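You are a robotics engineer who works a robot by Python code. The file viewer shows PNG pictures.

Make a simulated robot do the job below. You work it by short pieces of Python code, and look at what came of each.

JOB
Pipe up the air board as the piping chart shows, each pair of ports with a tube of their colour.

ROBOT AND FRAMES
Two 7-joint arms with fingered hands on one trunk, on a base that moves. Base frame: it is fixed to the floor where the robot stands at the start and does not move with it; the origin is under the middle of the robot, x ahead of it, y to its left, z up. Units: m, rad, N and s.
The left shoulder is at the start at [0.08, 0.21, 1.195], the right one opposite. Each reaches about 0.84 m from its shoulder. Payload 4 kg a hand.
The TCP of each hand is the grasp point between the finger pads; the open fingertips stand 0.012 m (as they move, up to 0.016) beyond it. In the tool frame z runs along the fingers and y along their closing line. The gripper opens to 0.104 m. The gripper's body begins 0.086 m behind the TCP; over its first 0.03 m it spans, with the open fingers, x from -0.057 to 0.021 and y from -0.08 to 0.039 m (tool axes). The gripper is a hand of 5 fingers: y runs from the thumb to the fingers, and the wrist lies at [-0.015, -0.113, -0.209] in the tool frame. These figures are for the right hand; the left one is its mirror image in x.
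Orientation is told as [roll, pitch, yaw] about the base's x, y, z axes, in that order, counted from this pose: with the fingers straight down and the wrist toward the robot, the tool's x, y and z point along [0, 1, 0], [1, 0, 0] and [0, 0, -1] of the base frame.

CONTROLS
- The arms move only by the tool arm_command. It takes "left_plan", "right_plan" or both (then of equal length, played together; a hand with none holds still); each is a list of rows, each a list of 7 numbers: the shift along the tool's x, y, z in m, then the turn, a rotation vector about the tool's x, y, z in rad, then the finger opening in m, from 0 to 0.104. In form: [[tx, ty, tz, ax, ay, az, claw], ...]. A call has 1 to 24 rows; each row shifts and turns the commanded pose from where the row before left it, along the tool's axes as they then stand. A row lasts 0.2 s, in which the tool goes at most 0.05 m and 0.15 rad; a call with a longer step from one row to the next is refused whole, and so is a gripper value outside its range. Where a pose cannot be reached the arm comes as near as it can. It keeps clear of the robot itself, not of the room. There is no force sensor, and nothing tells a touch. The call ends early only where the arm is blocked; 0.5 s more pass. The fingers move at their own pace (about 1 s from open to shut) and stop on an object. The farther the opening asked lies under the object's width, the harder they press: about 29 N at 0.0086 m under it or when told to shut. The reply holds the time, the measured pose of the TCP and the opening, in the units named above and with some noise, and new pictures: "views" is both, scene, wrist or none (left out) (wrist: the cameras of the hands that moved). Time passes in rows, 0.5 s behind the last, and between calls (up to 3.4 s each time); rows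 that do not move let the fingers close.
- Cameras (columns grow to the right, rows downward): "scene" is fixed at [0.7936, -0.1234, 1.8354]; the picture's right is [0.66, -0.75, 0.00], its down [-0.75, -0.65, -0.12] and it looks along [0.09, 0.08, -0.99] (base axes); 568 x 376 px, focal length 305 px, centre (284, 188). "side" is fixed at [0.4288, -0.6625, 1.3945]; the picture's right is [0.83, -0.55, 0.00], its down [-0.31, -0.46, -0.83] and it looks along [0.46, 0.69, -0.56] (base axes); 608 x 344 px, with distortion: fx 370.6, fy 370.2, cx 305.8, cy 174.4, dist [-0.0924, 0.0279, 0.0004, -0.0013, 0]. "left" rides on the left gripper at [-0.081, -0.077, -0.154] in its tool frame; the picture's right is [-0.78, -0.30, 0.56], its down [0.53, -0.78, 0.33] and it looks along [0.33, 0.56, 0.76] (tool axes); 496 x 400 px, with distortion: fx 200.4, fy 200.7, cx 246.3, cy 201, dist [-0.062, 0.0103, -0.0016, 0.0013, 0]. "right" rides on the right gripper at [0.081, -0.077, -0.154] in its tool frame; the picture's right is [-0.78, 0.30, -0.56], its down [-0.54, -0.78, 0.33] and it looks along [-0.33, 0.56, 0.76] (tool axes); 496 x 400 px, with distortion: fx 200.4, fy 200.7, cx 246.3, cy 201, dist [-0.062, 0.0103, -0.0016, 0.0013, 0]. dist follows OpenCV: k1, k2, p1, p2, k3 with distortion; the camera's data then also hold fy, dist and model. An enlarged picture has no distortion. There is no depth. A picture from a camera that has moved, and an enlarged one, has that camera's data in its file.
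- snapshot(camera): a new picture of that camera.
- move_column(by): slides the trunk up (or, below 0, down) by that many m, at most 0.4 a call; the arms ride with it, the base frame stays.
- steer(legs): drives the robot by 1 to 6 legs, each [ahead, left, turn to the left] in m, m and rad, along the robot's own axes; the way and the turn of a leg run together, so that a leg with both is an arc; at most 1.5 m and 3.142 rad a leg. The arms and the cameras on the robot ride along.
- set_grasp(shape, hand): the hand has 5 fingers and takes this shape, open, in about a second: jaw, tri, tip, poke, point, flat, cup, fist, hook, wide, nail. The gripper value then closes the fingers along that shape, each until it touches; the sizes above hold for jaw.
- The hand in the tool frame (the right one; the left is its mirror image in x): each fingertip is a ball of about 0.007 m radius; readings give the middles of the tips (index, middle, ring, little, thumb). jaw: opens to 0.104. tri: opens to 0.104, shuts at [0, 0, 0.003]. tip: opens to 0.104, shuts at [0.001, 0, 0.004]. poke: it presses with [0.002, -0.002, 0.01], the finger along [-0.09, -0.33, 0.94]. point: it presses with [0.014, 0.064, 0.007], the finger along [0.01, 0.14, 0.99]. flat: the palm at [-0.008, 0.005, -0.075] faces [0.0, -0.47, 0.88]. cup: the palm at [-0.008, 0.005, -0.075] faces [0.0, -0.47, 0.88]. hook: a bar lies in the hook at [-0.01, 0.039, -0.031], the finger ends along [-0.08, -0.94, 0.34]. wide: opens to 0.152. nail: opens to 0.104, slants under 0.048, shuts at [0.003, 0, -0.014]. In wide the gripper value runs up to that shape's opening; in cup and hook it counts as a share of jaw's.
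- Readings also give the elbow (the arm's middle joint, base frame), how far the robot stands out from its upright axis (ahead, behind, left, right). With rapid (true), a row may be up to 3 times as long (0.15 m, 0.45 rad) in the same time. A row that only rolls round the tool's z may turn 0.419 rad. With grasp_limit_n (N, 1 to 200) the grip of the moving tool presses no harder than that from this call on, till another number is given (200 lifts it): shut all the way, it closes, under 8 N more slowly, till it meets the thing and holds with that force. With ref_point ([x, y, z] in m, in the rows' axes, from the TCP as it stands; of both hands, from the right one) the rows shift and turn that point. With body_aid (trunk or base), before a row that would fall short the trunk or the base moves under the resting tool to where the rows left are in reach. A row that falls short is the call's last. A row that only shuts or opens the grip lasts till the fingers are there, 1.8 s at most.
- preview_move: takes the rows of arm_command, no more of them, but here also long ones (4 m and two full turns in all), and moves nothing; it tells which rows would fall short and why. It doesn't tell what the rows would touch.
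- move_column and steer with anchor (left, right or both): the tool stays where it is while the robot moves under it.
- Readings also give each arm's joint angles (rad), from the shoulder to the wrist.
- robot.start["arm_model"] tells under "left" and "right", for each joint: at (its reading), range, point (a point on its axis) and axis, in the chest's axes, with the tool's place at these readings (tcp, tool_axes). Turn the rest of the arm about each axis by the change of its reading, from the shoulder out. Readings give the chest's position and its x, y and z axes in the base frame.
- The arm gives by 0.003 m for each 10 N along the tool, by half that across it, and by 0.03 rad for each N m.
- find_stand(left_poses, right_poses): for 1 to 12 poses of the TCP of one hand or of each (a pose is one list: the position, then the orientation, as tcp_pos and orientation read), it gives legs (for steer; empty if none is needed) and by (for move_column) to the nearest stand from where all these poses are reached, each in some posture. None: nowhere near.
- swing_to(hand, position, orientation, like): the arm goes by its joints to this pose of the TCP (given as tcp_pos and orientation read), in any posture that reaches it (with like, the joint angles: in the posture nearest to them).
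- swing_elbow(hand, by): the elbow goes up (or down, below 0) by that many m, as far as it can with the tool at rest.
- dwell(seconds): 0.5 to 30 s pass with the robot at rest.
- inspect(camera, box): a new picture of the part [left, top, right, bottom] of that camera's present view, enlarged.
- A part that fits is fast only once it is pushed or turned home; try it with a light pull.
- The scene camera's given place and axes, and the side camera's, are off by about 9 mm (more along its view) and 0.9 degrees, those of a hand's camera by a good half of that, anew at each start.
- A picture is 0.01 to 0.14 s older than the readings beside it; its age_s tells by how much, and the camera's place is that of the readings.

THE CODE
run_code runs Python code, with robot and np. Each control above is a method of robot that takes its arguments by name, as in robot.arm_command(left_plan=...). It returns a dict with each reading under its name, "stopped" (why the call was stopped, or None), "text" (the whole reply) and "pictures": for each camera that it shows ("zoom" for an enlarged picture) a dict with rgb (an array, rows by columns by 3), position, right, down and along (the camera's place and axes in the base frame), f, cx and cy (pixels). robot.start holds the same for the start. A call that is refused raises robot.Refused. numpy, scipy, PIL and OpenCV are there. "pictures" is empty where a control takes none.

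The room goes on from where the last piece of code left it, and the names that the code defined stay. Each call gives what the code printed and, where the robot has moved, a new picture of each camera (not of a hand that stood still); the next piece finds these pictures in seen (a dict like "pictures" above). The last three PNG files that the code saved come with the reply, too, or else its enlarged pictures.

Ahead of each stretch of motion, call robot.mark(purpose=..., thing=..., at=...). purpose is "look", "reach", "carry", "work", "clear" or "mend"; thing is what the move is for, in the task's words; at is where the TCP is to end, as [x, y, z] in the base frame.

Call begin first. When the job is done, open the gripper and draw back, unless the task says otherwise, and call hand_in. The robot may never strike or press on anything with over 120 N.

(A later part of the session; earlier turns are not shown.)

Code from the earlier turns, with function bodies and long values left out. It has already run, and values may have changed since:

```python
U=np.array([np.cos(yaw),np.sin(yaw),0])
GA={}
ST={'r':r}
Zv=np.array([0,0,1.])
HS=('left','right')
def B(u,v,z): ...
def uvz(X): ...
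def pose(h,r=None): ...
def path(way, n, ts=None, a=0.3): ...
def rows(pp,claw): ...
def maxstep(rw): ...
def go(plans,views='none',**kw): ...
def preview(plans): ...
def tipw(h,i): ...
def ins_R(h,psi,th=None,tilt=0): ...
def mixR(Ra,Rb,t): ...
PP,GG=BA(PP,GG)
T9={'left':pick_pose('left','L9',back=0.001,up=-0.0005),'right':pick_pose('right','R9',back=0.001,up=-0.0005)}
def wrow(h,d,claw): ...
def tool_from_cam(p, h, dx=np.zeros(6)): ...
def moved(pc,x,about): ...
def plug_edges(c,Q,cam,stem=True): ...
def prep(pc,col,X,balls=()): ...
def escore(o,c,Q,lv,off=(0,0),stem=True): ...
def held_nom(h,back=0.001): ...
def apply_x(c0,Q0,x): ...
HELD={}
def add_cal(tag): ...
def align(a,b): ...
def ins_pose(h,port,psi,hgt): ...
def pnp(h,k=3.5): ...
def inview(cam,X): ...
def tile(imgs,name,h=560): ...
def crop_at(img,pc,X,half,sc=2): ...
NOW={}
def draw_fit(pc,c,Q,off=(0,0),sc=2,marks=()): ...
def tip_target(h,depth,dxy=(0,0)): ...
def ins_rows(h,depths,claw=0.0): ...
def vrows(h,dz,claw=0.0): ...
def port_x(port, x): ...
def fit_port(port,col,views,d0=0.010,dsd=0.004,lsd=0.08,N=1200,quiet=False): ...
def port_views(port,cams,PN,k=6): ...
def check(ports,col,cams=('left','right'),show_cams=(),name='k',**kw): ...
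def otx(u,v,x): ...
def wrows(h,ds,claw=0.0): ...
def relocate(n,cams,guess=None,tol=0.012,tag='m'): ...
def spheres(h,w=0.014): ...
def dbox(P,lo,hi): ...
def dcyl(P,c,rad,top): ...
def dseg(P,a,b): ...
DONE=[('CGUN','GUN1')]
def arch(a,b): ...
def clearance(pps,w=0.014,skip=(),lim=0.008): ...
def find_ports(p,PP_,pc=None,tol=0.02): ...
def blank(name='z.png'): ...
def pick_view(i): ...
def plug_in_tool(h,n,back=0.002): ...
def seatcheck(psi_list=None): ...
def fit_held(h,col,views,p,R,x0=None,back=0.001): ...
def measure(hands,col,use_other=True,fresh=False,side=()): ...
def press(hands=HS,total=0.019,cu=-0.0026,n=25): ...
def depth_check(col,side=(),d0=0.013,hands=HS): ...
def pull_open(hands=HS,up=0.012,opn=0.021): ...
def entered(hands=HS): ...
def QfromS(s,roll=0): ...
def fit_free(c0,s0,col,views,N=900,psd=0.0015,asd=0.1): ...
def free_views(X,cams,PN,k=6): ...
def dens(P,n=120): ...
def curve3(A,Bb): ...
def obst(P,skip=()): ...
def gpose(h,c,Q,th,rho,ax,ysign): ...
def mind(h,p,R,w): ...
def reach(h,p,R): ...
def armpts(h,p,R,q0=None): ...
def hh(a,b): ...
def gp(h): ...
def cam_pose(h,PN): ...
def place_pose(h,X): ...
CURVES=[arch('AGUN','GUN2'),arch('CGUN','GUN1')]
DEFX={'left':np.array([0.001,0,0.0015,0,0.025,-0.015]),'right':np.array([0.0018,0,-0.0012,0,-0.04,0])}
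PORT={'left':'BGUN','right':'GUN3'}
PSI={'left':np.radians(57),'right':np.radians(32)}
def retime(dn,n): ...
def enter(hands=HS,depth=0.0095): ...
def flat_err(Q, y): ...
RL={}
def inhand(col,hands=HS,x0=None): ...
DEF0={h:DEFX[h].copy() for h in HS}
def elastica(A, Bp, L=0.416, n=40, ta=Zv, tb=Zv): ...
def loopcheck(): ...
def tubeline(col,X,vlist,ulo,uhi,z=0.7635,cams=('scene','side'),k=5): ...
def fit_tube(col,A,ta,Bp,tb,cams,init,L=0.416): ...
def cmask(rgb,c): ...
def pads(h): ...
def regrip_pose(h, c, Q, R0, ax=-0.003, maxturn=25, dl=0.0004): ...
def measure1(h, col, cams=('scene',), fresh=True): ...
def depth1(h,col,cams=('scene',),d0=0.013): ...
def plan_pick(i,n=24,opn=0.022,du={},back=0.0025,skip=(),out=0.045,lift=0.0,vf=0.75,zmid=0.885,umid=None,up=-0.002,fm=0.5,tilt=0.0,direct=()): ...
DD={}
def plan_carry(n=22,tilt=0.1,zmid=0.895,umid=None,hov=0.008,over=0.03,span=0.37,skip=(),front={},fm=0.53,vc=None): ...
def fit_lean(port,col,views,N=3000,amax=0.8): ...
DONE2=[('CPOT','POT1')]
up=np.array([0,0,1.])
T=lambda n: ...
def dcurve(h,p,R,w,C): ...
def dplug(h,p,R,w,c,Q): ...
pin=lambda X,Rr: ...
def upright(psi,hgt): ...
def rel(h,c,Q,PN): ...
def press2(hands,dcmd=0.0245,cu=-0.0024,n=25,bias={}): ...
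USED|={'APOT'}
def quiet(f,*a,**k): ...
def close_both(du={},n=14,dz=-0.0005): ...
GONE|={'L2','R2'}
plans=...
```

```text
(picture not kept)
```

```python
def ins_rows2(h,depths,dxy=(0,0)):
    N=NOW[h];return rows([(N['p'],N['R'])]+[tip_target(h,d,dxy) for d in depths],0.0)
plans={'left':ins_rows2('left',[-0.005,-0.002,0.001,0.0035,0.0052,0.0062],(0.0005,-0.0002)),'right':ins_rows2('right',[-0.005,-0.002,0.001,0.004,0.0058,0.0066],(0.0004,0.0004))}
robot.mark(purpose='work',thing='red plugs into ports B POT and POT 3',at=tip_target('left',0.006)[0].tolist())
r=go(plans,grasp_limit_n=14)
measure1('left','r',cams=('right','side','scene'),fresh=False);measure1('right','r',cams=('scene',),fresh=False);entered()
```

```text
t 242.2 stopped None chest [0.4332, 0.0674, 1.1946]
  left uvz [1.0411 0.166  0.8256] ori [-0.694, 0.021, 0.781] w 0.01 tips [-0.0009, 0.0141, 0.0037] [-0.0006, -0.0125, 0.0028] elb [0.59 0.29 0.92]
  right uvz [ 1.0092 -0.0965  0.827 ] ori [0.719, 0.007, -0.454] w 0.012 tips [0.0012, 0.011, 0.0024] [0.0002, -0.0091, 0.002] elb [0.66 0.01 0.96]
["left joints allow a turn about the tool's z of: [1.047, -2.094]", "right joints allow a turn about the tool's z of: [2.269, -1.396]"]
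left pnp 3 ports; shift [-0.9  0.6  0.3] rot [ 0.4 -0.1 -0.3] rms mm 0.02
right pnp 2 ports; shift [-0.1 -0.3 -0.4] rot [-0.4  0.1  0.1] rms mm 0.02
left shift mm [0.2 1.3 2.3] roll,pitch,yaw deg [-6.8  0.6  0.9] offs [-0.4  0.1 -0.  -0.1  0.1  0.1] score [202.5, 202.3, 202.0]
  == left BPOT tip-port mm (u,v,z) [ 0.5  0.9 -4.7] lean deg [-0.9  0.2]
left gap 0.0266 plug beyond index/thumb (mm) [1.6 2.4] axial [1.8 2.3]
right pnp 2 ports; shift [-0.1 -0.3 -0.4] rot [-0.4  0.1  0.1] rms mm 0.02
right shift mm [ 1.9  0.6 -6.2] roll,pitch,yaw deg [  4.4 -13.3   0.8] offs [0.3 0.1] score [86.9, 84.7, 84.3]
  == right POT3 tip-port mm (u,v,z) [ 0.8 -0.2 -4.6] lean deg [ -2.7 -11.7]
right gap 0.0201 plug beyond index/thumb (mm) [6.1 7.1] axial [4.6 4.3]
entered False
at 242 s; pictures: scene, right, left, side, m_left.png, m_right.png, z.png
```

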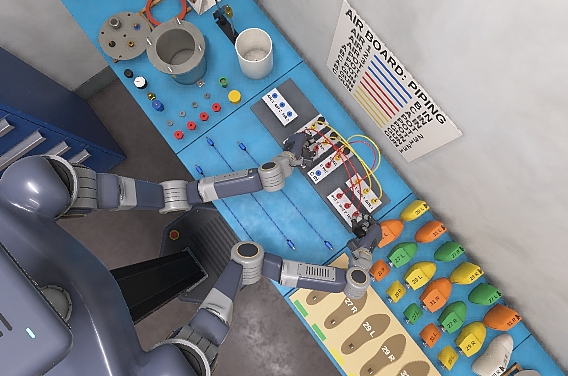

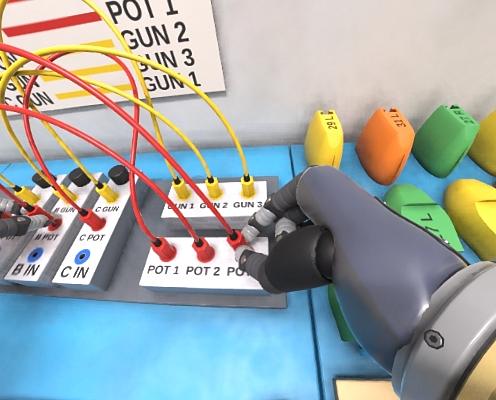

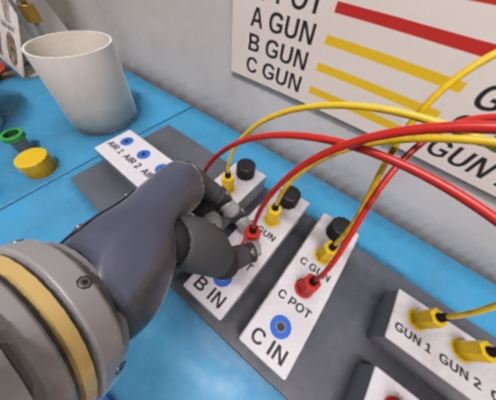

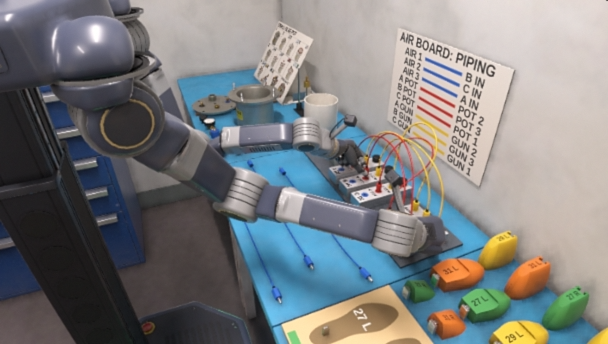

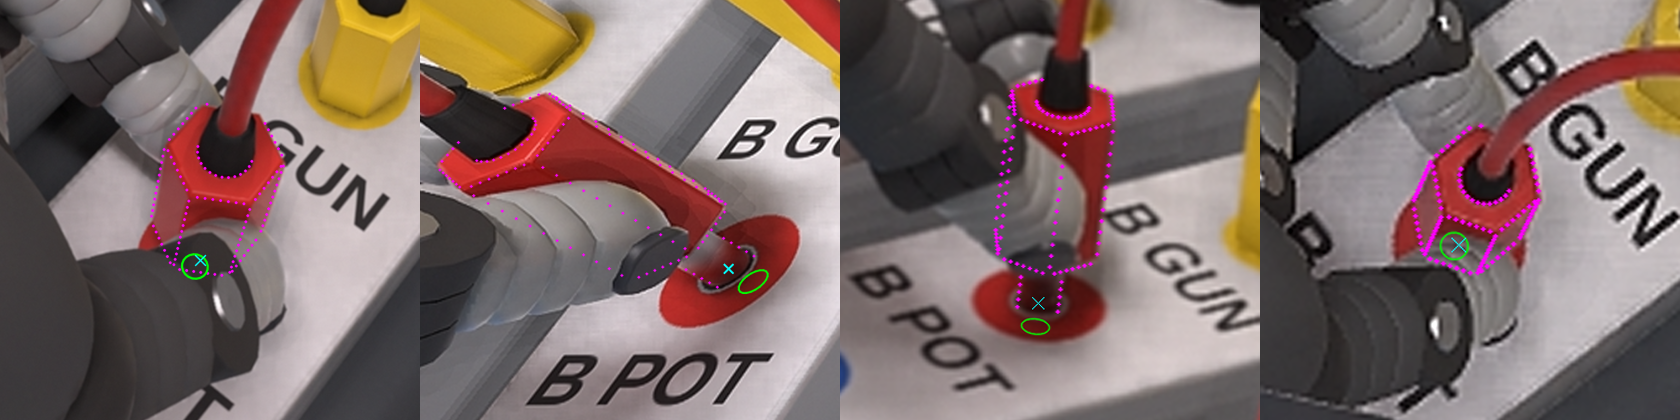

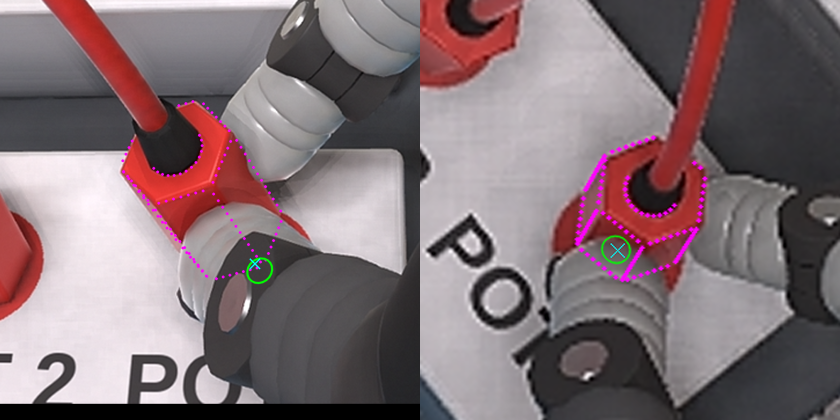

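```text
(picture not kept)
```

```python
h='right';N=NOW[h];cw,Qw=N['p']+N['R']@HELD[h][0],N['R']@HELD[h][1]
p,R=regrip_pose(h,cw,Qw,N['R'],ax=-0.003,maxturn=10,dl=0.0);print(uvz(p-N['p']),mind(h,p,R,0.021),reach(h,p,R),'flat heading',np.degrees(np.arctan2(*uvz(Qw[:,1])[1::-1])))
pp=path([(N['p'],N['R']),(p,R)],3,a=0.3);pl=[[0,0,0,0,0,0,0.02]]+rows(pp,0.02);print(maxstep(pl),[dplug(h,a,b,0.02,cw,Qw) for a,b in pp])
robot.mark(purpose='mend',thing='re-centre the grip on the red plug in port POT 3',at=p.tolist())
r=go({h:pl})
PN={h:pnp(h)};vs=free_views(cw,['right','scene'],PN);c2,Q2=fit_lean('POT3','r',vs,amax=0.7)
pc_,Rc_=rel(h,c2,Q2,PN)
```

```text
right off flats by 25.6 new psi 5.3
[0.0027 0.0074 0.0006] ((0.0155, 'blkPOT', 'it'), (0.0281, 'tube4', 'tt')) (0.0, 0.65) flat heading -19.354577320622646
(np.float64(0.0032783984787104893), np.float64(0.12155247525096717)) [(0.0036, 'tt'), (0.0026, 'it'), (0.002, 'tt'), (0.0013, 'tt')]
t 244.4 stopped None chest [0.4336, 0.0674, 1.1946]
  left uvz [1.0409 0.1654 0.8255] ori [-0.694, 0.021, 0.781] w 0.0131 tips [-0.0011, 0.0129, 0.003] [-0.0006, -0.0125, 0.0028] elb [0.59 0.29 0.92]
  right uvz [ 1.0118 -0.0893  0.8261] ori [0.491, 0.031, -0.288] w 0.021 tips [0.0, 0.0181, 0.0038] [0.001, -0.0189, 0.0024] elb [0.67 0.01 0.96]
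["right joints allow a turn about the tool's z of: [2.094, -1.396]"]
right pnp 2 ports; shift [ 0.1  0.3 -0.1] rot [-0.4  0.1 -0. ] rms mm 0.07
POT3 mouth off [1.2 0.1] depth 4.1 stem [ 0.0125 -0.1494 -0.9887] lean 8.6 centre [ 1.0092 -0.0883  0.8219] score [112, 111, 108] offs [ 0.2  0.2  0.1 -0.3]
plug-pinch axial,y,third [ 2.  -0.8  1.7] s.y 0.055 theta 36.8 off flats 17.2
at 244 s; pictures: scene, right, side, a.png, b.png, z.png
```

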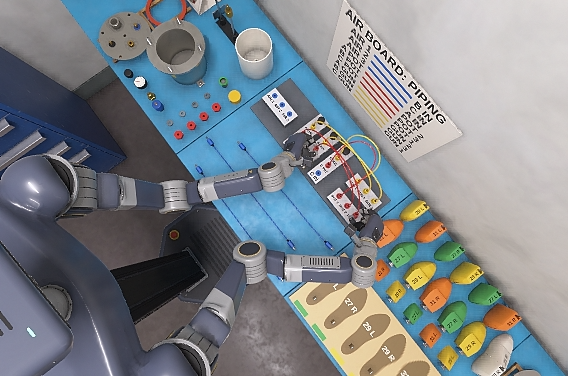

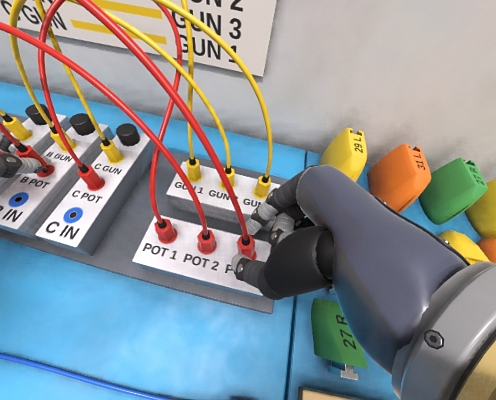

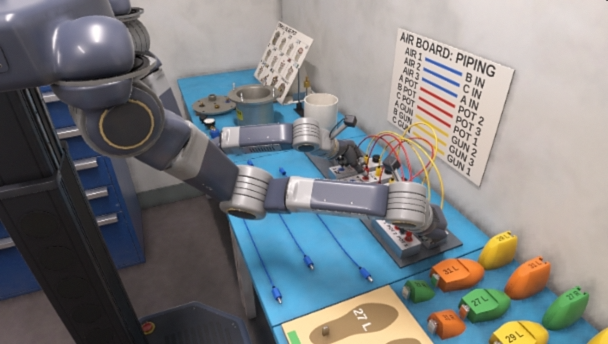

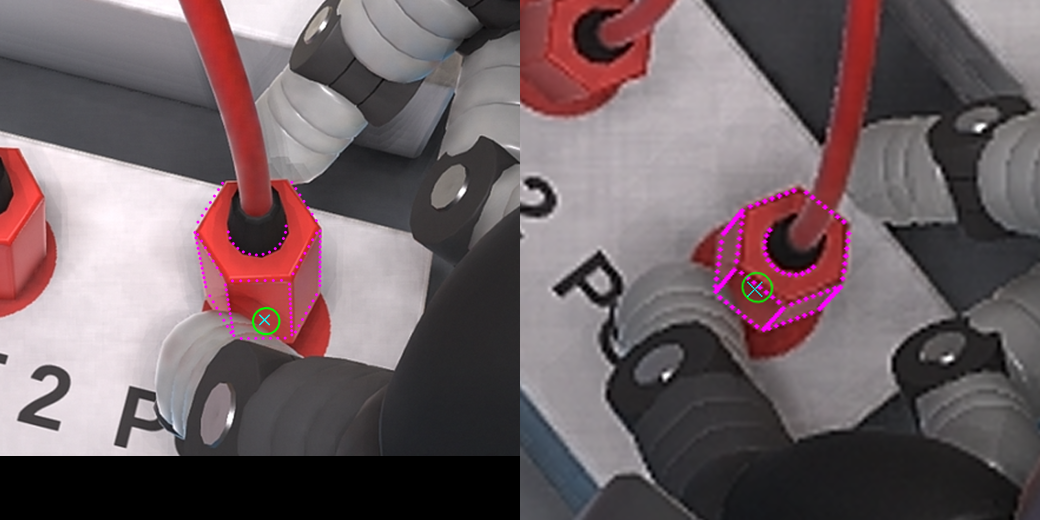

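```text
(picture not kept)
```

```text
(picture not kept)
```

```python
p,R=regrip_pose('right',c2,Q2,Rc_,ax=-0.003,maxturn=11,dl=0.0);print(mind('right',p,R,0.02),reach('right',p,R))
plR=rows(path([(pc_,Rc_),(p,R)],2,a=0.3),0.02)+[[0,0,0,0,0,0,0.0]]*2
N=NOW['left'];cl,Ql=N['p']+N['R']@HELD['left'][0],N['R']@HELD['left'][1]
pL_,RL_=regrip_pose('left',cl+0.0003*Zv,Ql,N['R'],ax=-0.003,maxturn=14,dl=0.0);print(mind('left',pL_,RL_,0.02),reach('left',pL_,RL_))
plL=[[0,0,0,0,0,0,0.019]]+rows(path([(N['p'],N['R']),(pL_,RL_)],3,a=0.3),0.019);print(maxstep(plR),maxstep(plL))
r=go({'right':plR},grasp_limit_n=10)
measure1('right','r',cams=('scene',))
ok=abs(HELD['right'][2][2])<0.002
if ok:
    robot.mark(purpose='mend',thing='re-centre the grip on the red plug in port B POT',at=pL_.tolist())
    r=go({'left':plL})
    PN={'left':pnp('left')};vs=free_views(cl,['left','side','scene'],PN);c2,Q2=fit_lean('BPOT','r',vs,amax=0.6);pc_,Rc_=rel('left',c2,Q2,PN)
```

```text
right off flats by 17.1 new psi -5.9
((0.0167, 'blkPOT', 'tt'), (0.0317, 'tube4', 'it')) (0.0, 0.53)
left off flats by -23.2 new psi 41.8
((0.0112, 'APOT', 'rpip'), (0.0033, 'tube4', 'mpp')) (0.0001, 1.1)
(np.float64(0.0010172040883033855), np.float64(0.1039782545511512)) (np.float64(0.0015327744188115523), np.float64(0.10238721009984209))
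t 246.7 stopped None chest [0.4336, 0.0672, 1.1946]
  left uvz [1.0409 0.1653 0.8255] ori [-0.694, 0.021, 0.781] w 0.0132 tips [-0.0011, 0.0129, 0.003] [-0.0006, -0.0125, 0.0028] elb [0.59 0.29 0.92]
  right uvz [ 1.0105 -0.0918  0.8283] ori [0.551, 0.005, -0.09] w 0.0111 tips [0.0, 0.0113, 0.0045] [-0.0001, -0.0119, 0.0015] elb [ 0.69 -0.02  0.98]
["right joints allow a turn about the tool's z of: [2.094, -0.873]"]
right pnp 3 ports; shift [-0.6 -0.  -0.3] rot [-0.3  0.1  0.3] rms mm 0.02
right shift mm [ 2.1  1.1 -0.1] roll,pitch,yaw deg [27.6  0.7  0.9] offs [-0.  0.] score [97.7, 97.0, 96.9]
  == right POT3 tip-port mm (u,v,z) [ 2.5 -0.  -4. ] lean deg [ 1.4 -7.7]
right gap 0.0234 plug beyond index/thumb (mm) [-0.4  1.6] axial [2.5 4.7]
t 248.5 stopped None chest [0.4338, 0.0673, 1.1946]
  left uvz [1.0443 0.1653 0.8257] ori [-0.685, 0.004, 0.544] w 0.0204 tips [-0.0014, 0.0162, 0.0035] [0.0002, -0.0169, 0.004] elb [0.59 0.31 0.92]
  right uvz [ 1.0108 -0.0917  0.8285] ori [0.551, 0.005, -0.09] w 0.0104 tips [0.0, 0.0113, 0.0045] [-0.0001, -0.0119, 0.0015] elb [ 0.69 -0.02  0.98]
["left joints allow a turn about the tool's z of: [0.698, -2.269]"]
left pnp 3 ports; shift [-0.4  0.8  0.2] rot [ 0.2 -0.   0.3] rms mm 0.01
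BPOT mouth off [0.8 1. ] depth 5.0 stem [-0.0078  0.0402 -0.9992] lean 2.3 centre [1.0452 0.1643 0.8213] score [167, 166, 166] offs [ 0.1 -0.  -0.1 -0.2 -0.   0.1]
plug-pinch axial,y,third [2.5 0.4 0.1] s.y 0.028 theta 41.4 off flats -9.1
at 248 s; pictures: scene, right, left, side, a.png, b.png, z.png
```

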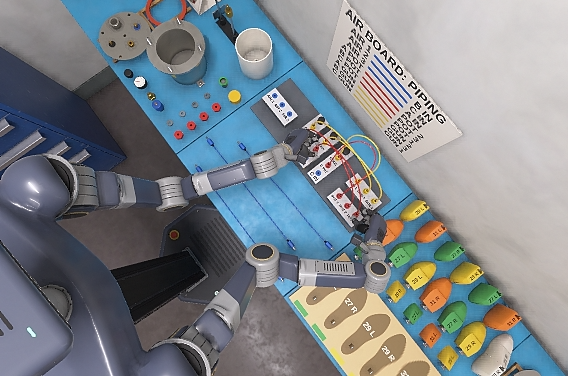

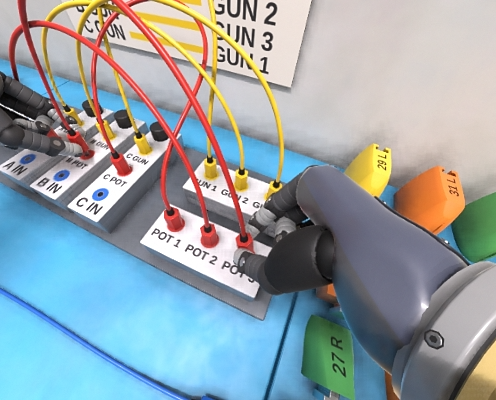

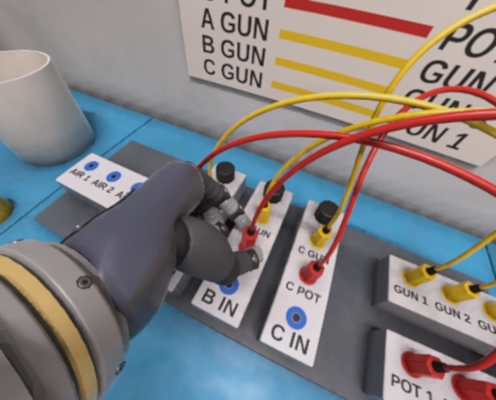

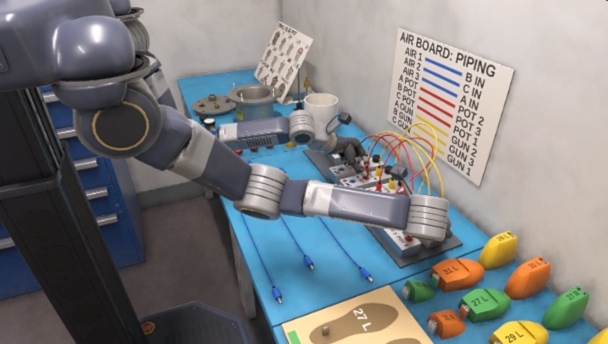

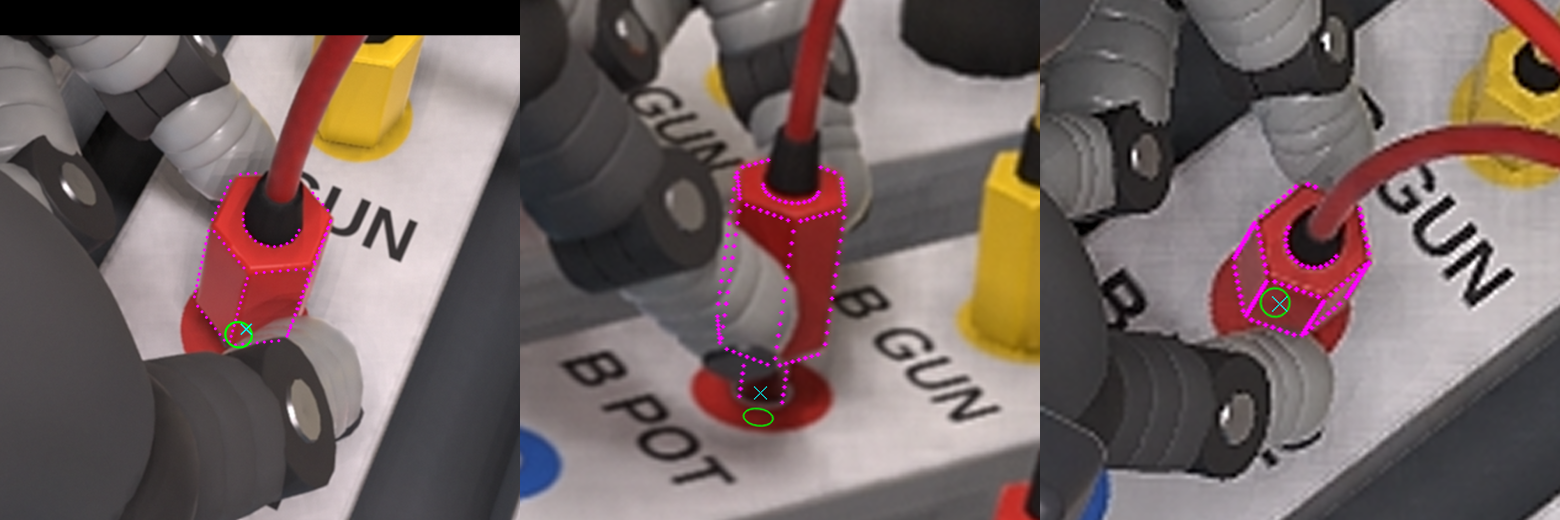

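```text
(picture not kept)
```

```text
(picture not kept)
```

```python
r=go({'left':[[0,0.0003,0,0,0,0,0.0],[0,0,0,0,0,0,0.0]]},grasp_limit_n=10)
measure1('left','r',cams=('side','scene'))
if abs(HELD['left'][2][2])<0.0015 and entered(('left',)):
    N=NOW['right'];sv=uvz(N['s']);sv[0]=0.0;N['s']=B(*sv)/np.linalg.norm(sv);N['tip']=N['tip']-0.0006*U
    robot.mark(purpose='work',thing='press red plugs home in ports B POT and POT 3',at=(pose('left')[0]-0.01*Zv).tolist())
    r=press2(HS,bias={'left':(0.0005,0.0003),'right':(0.0007,0)})
    depth1('left','r',cams=('side','scene','right'));depth1('right','r',cams=('scene',))
```

```text
t 250.2 stopped None chest [0.4337, 0.0673, 1.1946]
  left uvz [1.0446 0.1656 0.8258] ori [-0.685, 0.005, 0.536] w 0.0109 tips [-0.0008, 0.0126, 0.0041] [-0.0001, -0.0128, 0.0033] elb [0.59 0.31 0.92]
  right uvz [ 1.0108 -0.0917  0.8286] ori [0.551, 0.005, -0.09] w 0.0104 tips [0.0, 0.0113, 0.0045] [-0.0001, -0.0119, 0.0015] elb [ 0.69 -0.02  0.98]
["left joints allow a turn about the tool's z of: [0.698, -2.269]"]
left pnp 4 ports; shift [-1.2  0.6 -1.1] rot [-0.1  0.   0.3] rms mm 0.06
left shift mm [0.9 1.1 0.2] roll,pitch,yaw deg [-23.9   0.9   0.8] offs [-0.2 -0.2  0.  -0. ] score [141.9, 141.5, 140.4]
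  == left BPOT tip-port mm (u,v,z) [ 1.4  1.3 -4.4] lean deg [-0.7  1.5]
left gap 0.0254 plug beyond index/thumb (mm) [-0.7  0.3] axial [2.1 2.3]
entered True
t 251.8 stopped None chest [0.4302, 0.0684, 1.1951]
  left uvz [1.0425 0.1676 0.8155] ori [-0.724, 0.009, 0.532] w 0.0088 tips [-0.0012, 0.0111, 0.0036] [-0.0016, -0.011, 0.0029] elb [0.58 0.31 0.91]
  right uvz [ 1.0091 -0.0955  0.8144] ori [0.683, -0.024, -0.094] w 0.0091 tips [0.0004, 0.0095, 0.0042] [0.0012, -0.0127, 0.0023] elb [ 0.7  -0.04  0.98]
["left joints allow a turn about the tool's z of: [0.698, -2.443]", "right joints allow a turn about the tool's z of: [2.094, -0.698]"]
left pnp 4 ports; shift [-0.7  0.5 -0.3] rot [-0.1  0.   0.3] rms mm 0.03
right pnp 3 ports; shift [ 0.1 -0.3 -0.5] rot [-0.3  0.1  0. ] rms mm 0.03
  ## BPOT off mm [0.  0.6] depth 14.3 lean [ 0.6 -1.2] roll -8 offs [ 0.  -0.   0.1 -0.1  0.2  0.1  0.   0.1] score [194, 192] alt depth 14.5
right pnp 3 ports; shift [ 0.  -0.3 -0.5] rot [-0.3  0.1 -0. ] rms mm 0.03
  ## POT3 off mm [0.3 0. ] depth 14.6 lean [ 1.1 -0.2] roll 23 offs [ 0.   0.   0.1 -0. ] score [106, 105] alt depth 15.1
at 252 s; pictures: scene, right, left, side, d_left.png, d_right.png, z.png
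```

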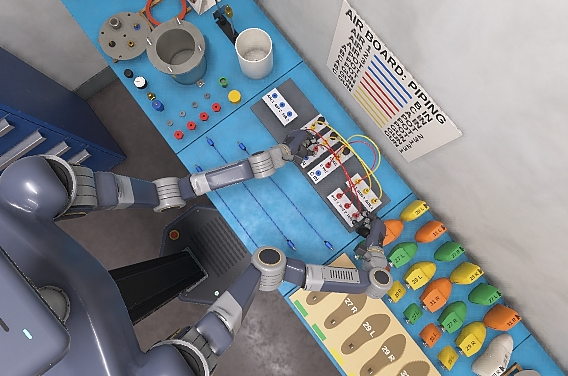

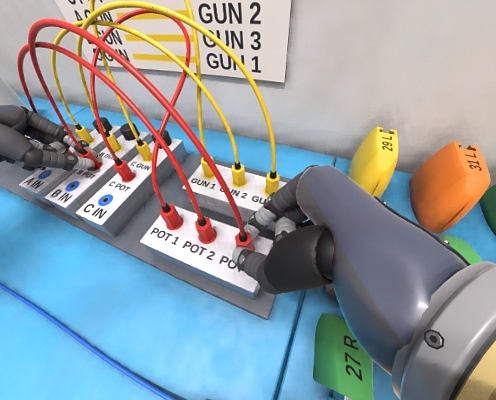

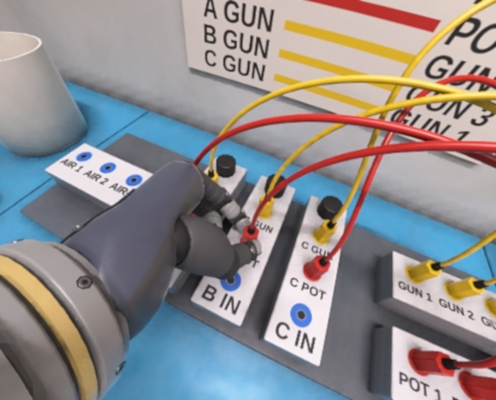

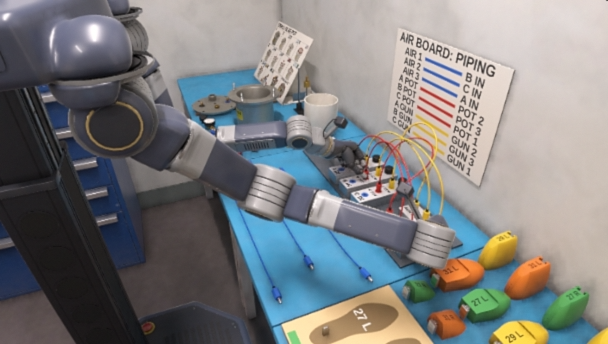

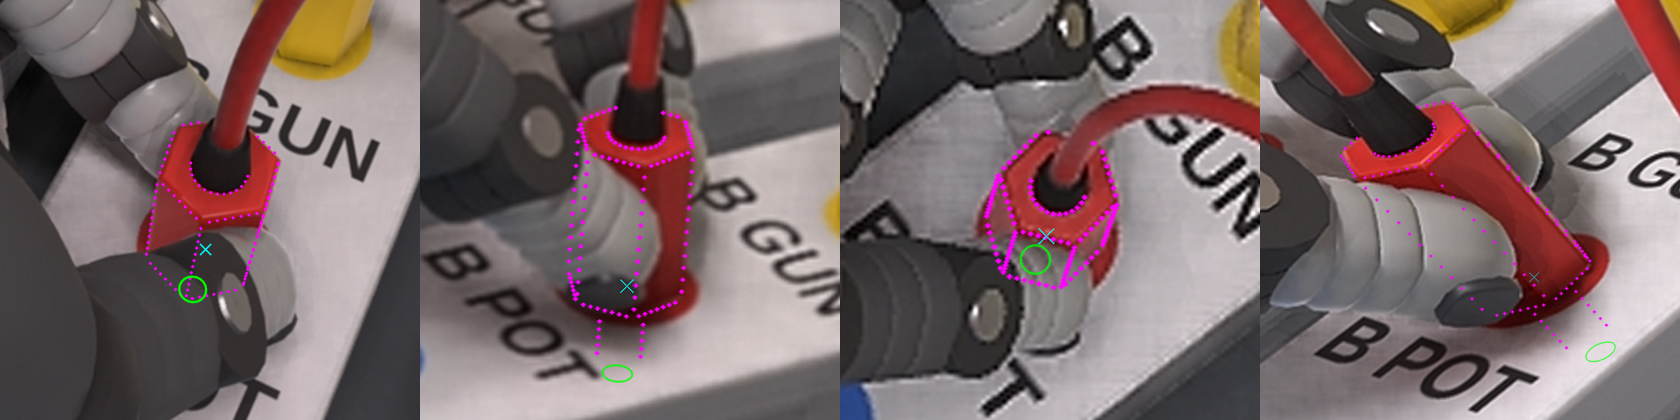

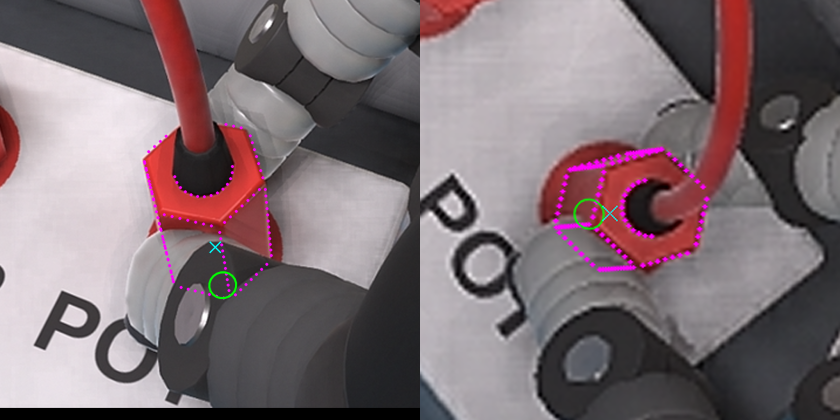

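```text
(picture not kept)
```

```python
robot.mark(purpose='work',thing='light pull on red plugs in B POT and POT 3, then let go',at=(pose('left')[0]+0.004*Zv).tolist())
r=pull_open(HS,up=0.011)
depth1('left','r',cams=('side','scene','right'));depth1('right','r',cams=('scene',))
for n in ['L7','R7','L4','R4','L1','R1']: RL[n]=relocate(n,['scene','side'])
blank()
```

```text
t 254.1 stopped None chest [0.4326, 0.0675, 1.194]
  left uvz [1.0418 0.1657 0.8161] ori [-0.714, 0.015, 0.534] w 0.0214 tips [0.0004, 0.0187, 0.0037] [0.0002, -0.0192, 0.0035] elb [0.58 0.31 0.91]
  right uvz [ 1.0092 -0.0944  0.8187] ori [0.677, -0.011, -0.092] w 0.0224 tips [0.0003, 0.018, 0.0036] [0.0003, -0.018, 0.0028] elb [ 0.7  -0.03  0.98]
["left joints allow a turn about the tool's z of: [0.698, -2.443]", "right joints allow a turn about the tool's z of: [2.094, -0.698]"]
left pnp 4 ports; shift [-1.   0.9 -1.1] rot [-0.1  0.   0.1] rms mm 0.03
right pnp 3 ports; shift [-1.   0.1 -0.3] rot [-0.4  0.1  0.4] rms mm 0.02
  ## BPOT off mm [-0.   0.5] depth 14.3 lean [ 0.4 -0. ] roll -4 offs [-0.1 -0.1  0.  -0.2  0.  -0.1  0.1  0.1] score [234, 234] alt depth 14.3
right pnp 3 ports; shift [-1.   0.1 -0.3] rot [-0.5  0.1  0.5] rms mm 0.02
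  ## POT3 off mm [ 0.5 -0. ] depth 14.9 lean [ 1.3 -0.1] roll 22 offs [-0.  -0.2  0.1 -0. ] score [128, 128] alt depth 14.8
L7 ['scene'] moved [-0.  -1.8  0. ] turn -0.4 inl 0.84
R7 ['scene', 'side'] moved [-0.7 -0.6  0. ] turn 2.1 inl 0.85
L4 ['scene'] moved [0.  0.2 0. ] turn 0.5 inl 0.85
R4 ['scene', 'side'] moved [0.1 0.  0. ] turn -0.7 inl 0.84
L1 ['scene'] moved [0.1 0.3 0. ] turn 0.7 inl 0.7
R1 ['side'] moved [0.1 0.1 0. ] turn -0.5 inl 0.83
at 254 s; pictures: scene, right, left, side, d_left.png, d_right.png, z.png
```

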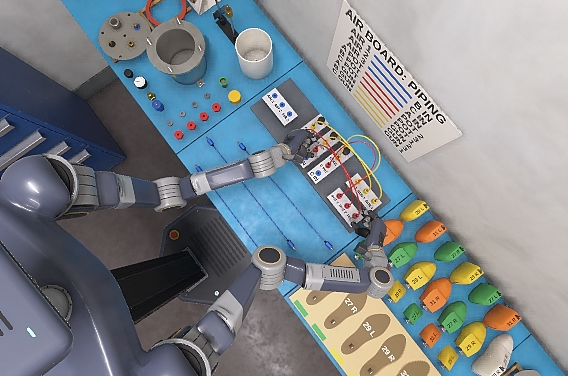

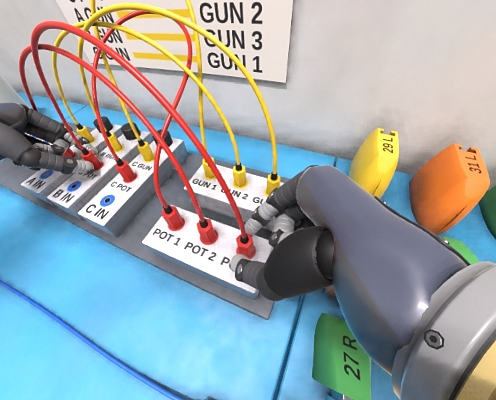

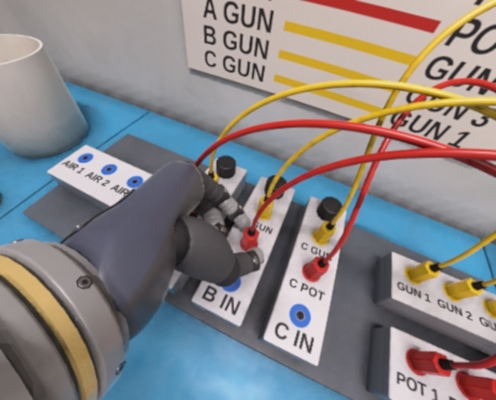

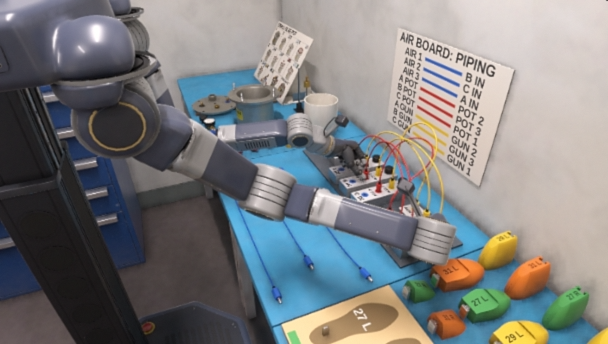

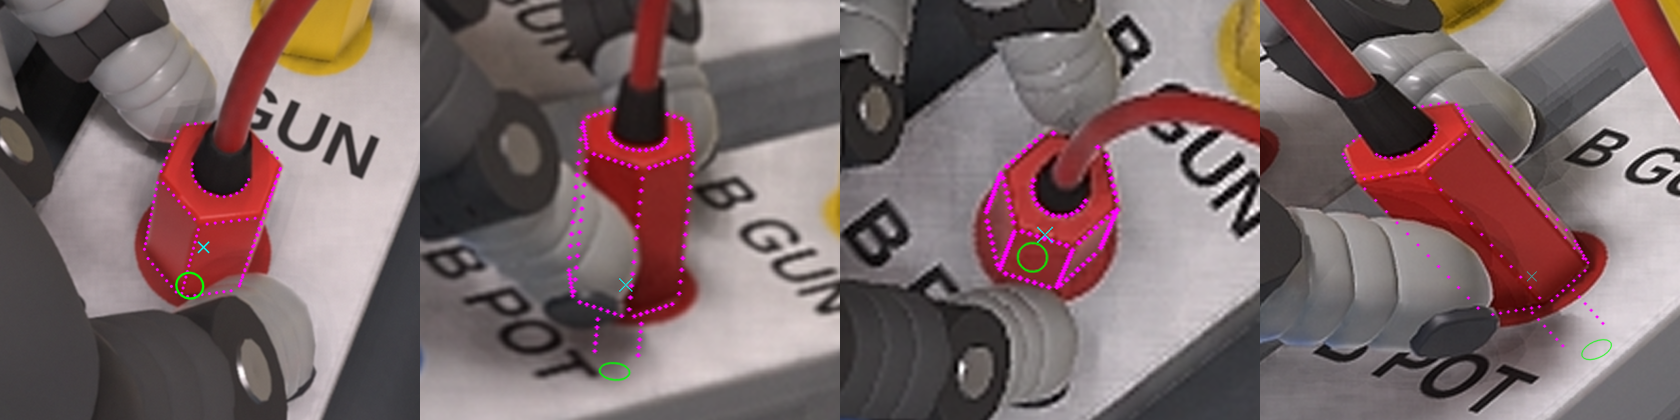

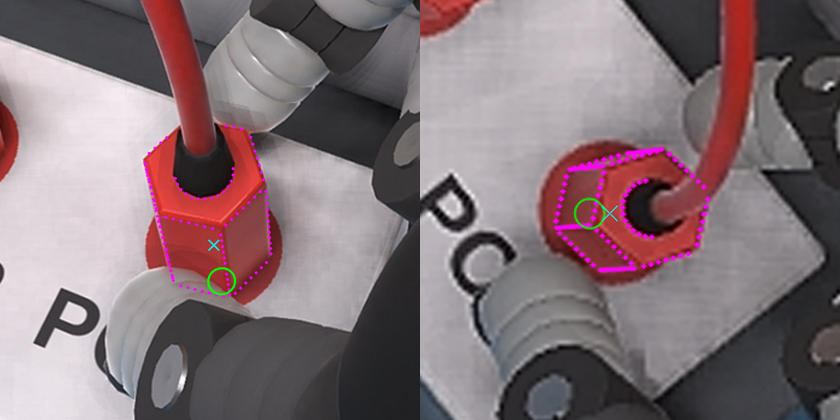

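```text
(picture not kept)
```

```python
USED|={'BPOT','POT3'};DONE2.append(('BPOT','POT3'))
for n in ['L7','R7']: GG[n],GA[n]=RL[n][0],RL[n][1]
CR3=fit_tube('r',T('BPOT'),up,T('POT3'),up,['left','right','scene','side'],[(1.05,0.155,0.92),(1.06,0.08,0.975),(1.05,-0.01,0.975),(1.02,-0.08,0.92)]);print(CR3[::5].round(3))
CURVES.append(CR3)
for h in HS: DEFX[h]=DEF0[h].copy();DEFX[h][0]=0.002;c_,Q_=apply_x(*held_nom(h),DEFX[h]);HELD[h]=(c_,Q_,DEFX[h])
U0=set(USED)
for pl_,pr_ in(('AIR3','AIN'),('AIR2','CIN'),('AIR1','BIN')):
    PORT.update(left=pl_,right=pr_);print('==',pl_,pr_)
    for h in HS:
        for psi in(-15,0,15,30,45,60,75):
            ps=[ins_pose(h,PORT[h],np.radians(psi),d) for d in(0.008,-0.005,-0.016)];rig=[];tub=[]
            for p,R in ps:
                nm,C,rad=spheres(h,0.02);P=np.array([uvz(x) for x in p+C@R.T]);o=obst(P)
                rig+=[(round(float((d-rad).min()),4),n,nm[(d-rad).argmin()]) for n,d in o.items() if not n.startswith('tube') and not(n.startswith('blk') and nm[(d-rad).argmin()] in('tt','it'))]
                tub+=[(round(float((d-rad).min()),4),n,nm[(d-rad).argmin()]) for n,d in o.items() if n.startswith('tube')]
            print(h,psi,min(rig),min(tub),reach(h,*ps[-1]))
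    USED|={pl_,pr_}
USED.clear();USED|=U0
PORT.update(left='AIR3',right='AIN')
for pl_,pr_ in[(0,45),(0,60),(15,45),(15,60),(30,45),(-15,60)]:
    W=[]
    for h,psi in zip(HS,(pl_,pr_)):
        p,R=ins_pose(h,PORT[h],np.radians(psi),0);nm,C,rad=spheres(h,0.02);W.append(p+C@R.T)
    d=np.linalg.norm(W[0][:,None]-W[1][None],axis=2)-rad[:,None]-rad[None];i,j=np.unravel_index(d.argmin(),d.shape);print(pl_,pr_,round(d.min(),3),nm[i],nm[j])
blank('b.png');blank()
```

```text
[[ 1.044  0.164  0.832]
 [ 1.046  0.157  0.878]
 [ 1.048  0.137  0.92 ]
 [ 1.048  0.107  0.948]
 [ 1.039  0.071  0.963]
 [ 1.022  0.036  0.967]
 [ 1.011  0.     0.96 ]
 [ 1.015 -0.034  0.94 ]
 [ 1.019 -0.064  0.908]
 [ 1.012 -0.085  0.867]]
== AIR3 AIN
left -15 (0.035, 'cup', 'fl') (0.0767, 'tube0', 'it') (0.0003, 0.54)
left 0 (0.0588, 'cup', 'palm2') (0.0799, 'tube4', 'tt') (0.0002, 0.85)
left 15 (0.0695, 'APOT', 'tt') (0.0757, 'tube4', 'tt') (0.0002, 1.05)
left 30 (0.0653, 'APOT', 'tt') (0.0716, 'tube4', 'tt') (0.0002, 1.21)
left 45 (0.0616, 'APOT', 'tt') (0.0678, 'tube4', 'tt') (0.0001, 1.21)
left 60 (0.0585, 'APOT', 'tt') (0.0648, 'tube4', 'tt') (0.0, 1.15)
left 75 (0.0534, 'APOT', 'tip') (0.0581, 'tube4', 'tm') (0.0001, 0.95)
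right -15 (-0.004, 'BPOT', 'lpp') (-0.0097, 'tube5', 'rmcp') (0.0001, 0.91)
right 0 (0.0048, 'APOT', 'idip') (0.0062, 'tube5', 'mmcp') (0.0001, 0.93)
right 15 (0.01, 'APOT', 'it') (0.0165, 'tube4', 'it') (0.0002, 0.7)
right 30 (0.0105, 'blkB', 'lpip') (0.0196, 'tube4', 'it') (0.0002, 0.48)
right 45 (0.0131, 'blkB', 'rpip') (0.0238, 'tube4', 'it') (0.0004, 0.77)
right 60 (0.0134, 'blkB', 'rpip') (0.0284, 'tube4', 'it') (0.0003, 0.84)
right 75 (0.0192, 'blkB', 'rpip') (0.0331, 'tube4', 'it') (0.0003, 0.52)
== AIR2 CIN
left -15 (0.007, 'cup', 'palm3') (0.1181, 'tube0', 'it') (0.0003, 0.42)
left 0 (0.0198, 'cup', 'palm2') (0.1218, 'tube4', 'tt') (0.0002, 0.79)
left 15 (0.0263, 'AIR3', 'tt') (0.1176, 'tube4', 'tt') (0.0002, 0.99)
left 30 (0.0221, 'AIR3', 'tt') (0.1134, 'tube4', 'tt') (0.0002, 1.17)
left 45 (0.0179, 'AIR3', 'tt') (0.1097, 'tube4', 'tt') (0.0001, 1.22)
left 60 (0.0141, 'AIR3', 'tt') (0.1067, 'tube4', 'tt') (0.0, 1.19)
left 75 (0.0111, 'AIR3', 'tt') (0.0977, 'tube4', 'tmcp') (0.0001, 1.01)
right -15 (0.0011, 'CPOT', 'idip') (-0.0063, 'tube2', 'palm2') (0.0, 0.64)
right 0 (0.0048, 'CPOT', 'idip') (-0.0038, 'tube2', 'lmcp') (0.0001, 0.81)
right 15 (0.0057, 'POT1', 'lmcp') (0.0033, 'tube2', 'lmcp') (0.0001, 0.91)
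right 30 (0.0132, 'CPOT', 'it') (0.0197, 'tube2', 'it') (0.0001, 0.72)
right 45 (0.0174, 'CPOT', 'it') (0.0238, 'tube2', 'it') (0.0001, 0.44)
right 60 (0.022, 'CPOT', 'it') (0.0284, 'tube2', 'it') (0.0003, 0.83)
right 75 (0.0267, 'CPOT', 'it') (0.0331, 'tube2', 'it') (0.0003, 0.81)
== AIR1 BIN
left -15 (-0.018, 'cup', 'palm2') (0.1599, 'tube0', 'it') (0.0005, 0.23)
left 0 (-0.0153, 'cup', 'palm2') (0.1637, 'tube4', 'tt') (0.0002, 0.71)
left 15 (-0.0013, 'cup', 'lmcp') (0.1595, 'tube4', 'tt') (0.0002, 0.93)
left 30 (0.0175, 'cup', 'lmcp') (0.1554, 'tube4', 'tt') (0.0002, 1.13)
left 45 (0.0179, 'AIR2', 'tt') (0.1517, 'tube4', 'tt') (0.0001, 1.24)
left 60 (0.0141, 'AIR2', 'tt') (0.1486, 'tube4', 'tt') (0.0, 1.21)
left 75 (0.0111, 'AIR2', 'tt') (0.1378, 'tube4', 'tmcp') (0.0, 1.08)
right -15 (-0.0039, 'CIN', 'ldip') (-0.0107, 'tube2', 'rmcp') (0.0, 0.76)
right 0 (-0.0081, 'CIN', 'lpip') (0.0082, 'tube2', 'mmcp') (0.0001, 0.95)
right 15 (-0.0082, 'CIN', 'lpip') (0.0163, 'tube5', 'idip') (0.0001, 0.78)
right 30 (-0.0, 'CIN', 'rpip') (0.0195, 'tube5', 'it') (0.0002, 0.63)
right 45 (0.0088, 'CIN', 'mpip') (0.0237, 'tube5', 'it') (0.0001, 0.39)
right 60 (0.0134, 'blkC', 'rpip') (0.0283, 'tube5', 'it') (0.0003, 0.87)
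right 75 (0.0193, 'blkC', 'rpip') (0.0329, 'tube5', 'it') (0.0003, 0.69)
0 45 0.076 tt tt
0 60 0.057 cam cam
15 45 0.057 cam cam
15 60 0.032 cam cam
30 45 0.033 cam cam
-15 60 0.076 tt tt
at 254 s; pictures: b.png, z.png
```

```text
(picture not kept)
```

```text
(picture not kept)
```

```python
DONE.append(('BPOT','POT3'));DONE.remove(('BPOT','POT3'))
sv=CURVES.pop()
plans=plan_pick(7,n=23,skip=('POT3','BPOT'),fm=0.55,zmid=0.875,opn=0.022,back=0.003);CURVES.append(sv);pv=preview(plans)
```

```text
left pnp 4 ports; shift [-1.   0.9 -1.1] rot [-0.1  0.   0.1] rms mm 0.03
right pnp 3 ports; shift [-1.   0.1 -0.3] rot [-0.5  0.1  0.5] rms mm 0.02
left [0.022 0.143]
right [0.017 0.13 ]
 clear left {'blkB': (0.0061, 'it', 0), 'tube4': (0.0024, 'ipip', 3), 'table': (0.0046, 'idip', 23)}
 clear right {'blkPOT': (0.0073, 'tt', 0), 'table': (0.0046, 'idip', 23)}
 hand-hand 0.047 19
every row is in reach
left fingertips at the last pose, as now bent (base frame): [[0.922, 0.162, 0.765], [0.894, 0.131, 0.806], [0.893, 0.135, 0.824], [0.892, 0.137, 0.837], [0.885, 0.166, 0.766]]
right fingertips at the last pose, as now bent (base frame): [[0.861, -0.284, 0.765], [0.841, -0.246, 0.806], [0.839, -0.252, 0.823], [0.837, -0.255, 0.835], [0.825, -0.281, 0.765]]
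at 254 s; pictures: scene, side, 2435_zoom.png, 2436_zoom.png, 2437_zoom.png
```

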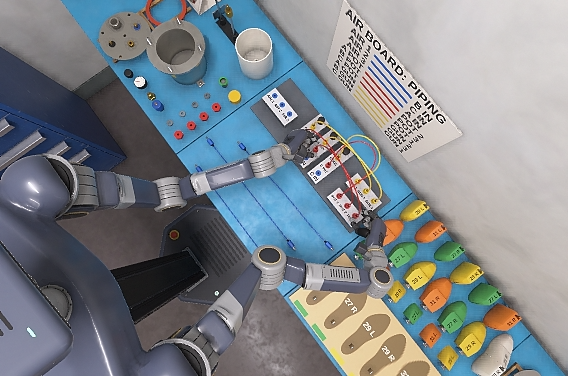

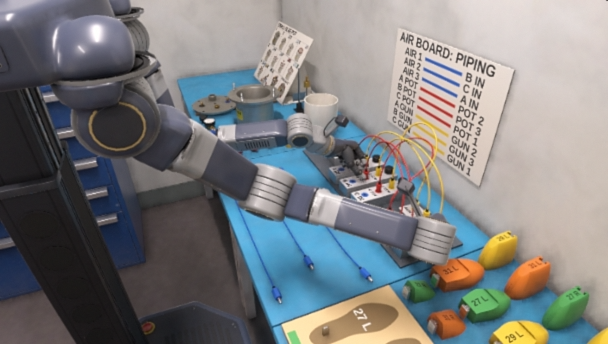

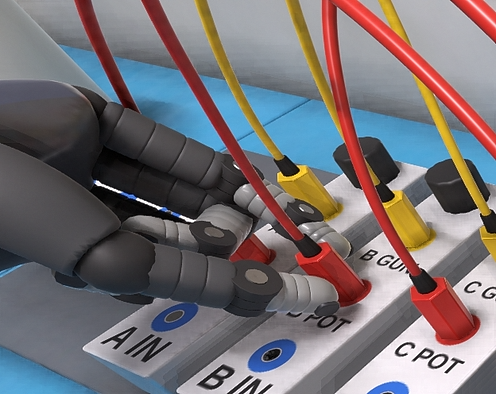

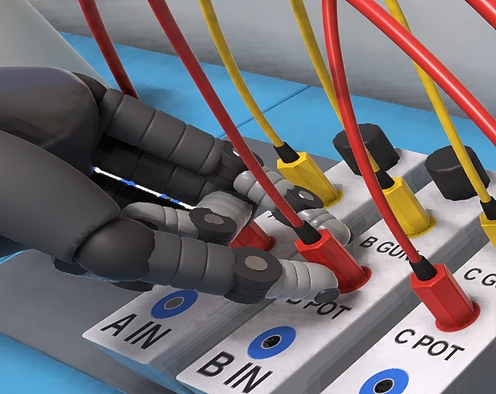

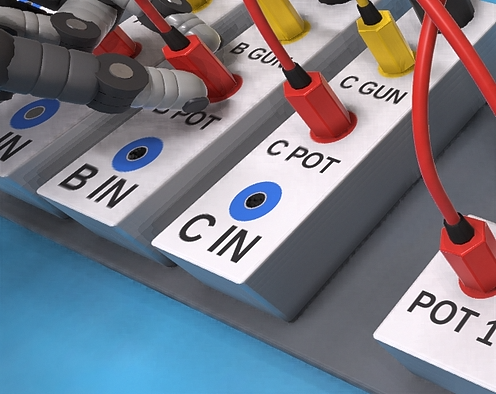

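```python
robot.mark(purpose='reach',thing='plugs of a blue tube (for AIR 3 - A IN)',at=T9['left'][0].tolist())
r=go(plans,grasp_limit_n=8)
pick_view(7)
for h in HS: DD[h]=plug_in_tool(h,h[0].upper()+'7');print(h,'cmd',uvz(T9[h][0]))
blank('b.png');blank()
```

```text
t 259.2 stopped None chest [0.4303, 0.0696, 1.194]
  left uvz [0.8549 0.3325 0.7704] ori [0.872, -0.002, -0.143] w 0.0248 tips [0.0004, 0.0187, 0.0037] [0.0002, -0.0191, 0.0019] elb [0.51 0.36 0.89]
  right uvz [ 0.8817 -0.1114  0.7702] ori [-0.872, 0.001, -0.062] w 0.0226 tips [0.0006, 0.0172, 0.0042] [-0.0012, -0.0192, 0.0026] elb [ 0.46 -0.07  0.9 ]
["left joints allow a turn about the tool's z of: [2.094, -1.571]", "right joints allow a turn about the tool's z of: [2.443, -3.491]"]
left tips-plug [[18.2, -1.3, 0.8], [-19.5, -4.7, 1.7]]
right tips-plug [[17.8, 5.2, -0.5], [-18.3, 0.5, 1.9]]
left L7 plug - pinch mm (u,v,z) [ 0.3  3.1 -0.5] cam-based tcp [0.857  0.3321 0.7688] img shift [ 1.5 -1.6]
left cmd [0.8558 0.3322 0.7678]
right R7 plug - pinch mm (u,v,z) [ 0.8 -3.6  0.3] cam-based tcp [ 0.8817 -0.1109  0.7706] img shift [1. 1.]
right cmd [ 0.881  -0.1116  0.7678]
at 259 s; pictures: scene, right, left, side, a.png, b.png, z.png
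```

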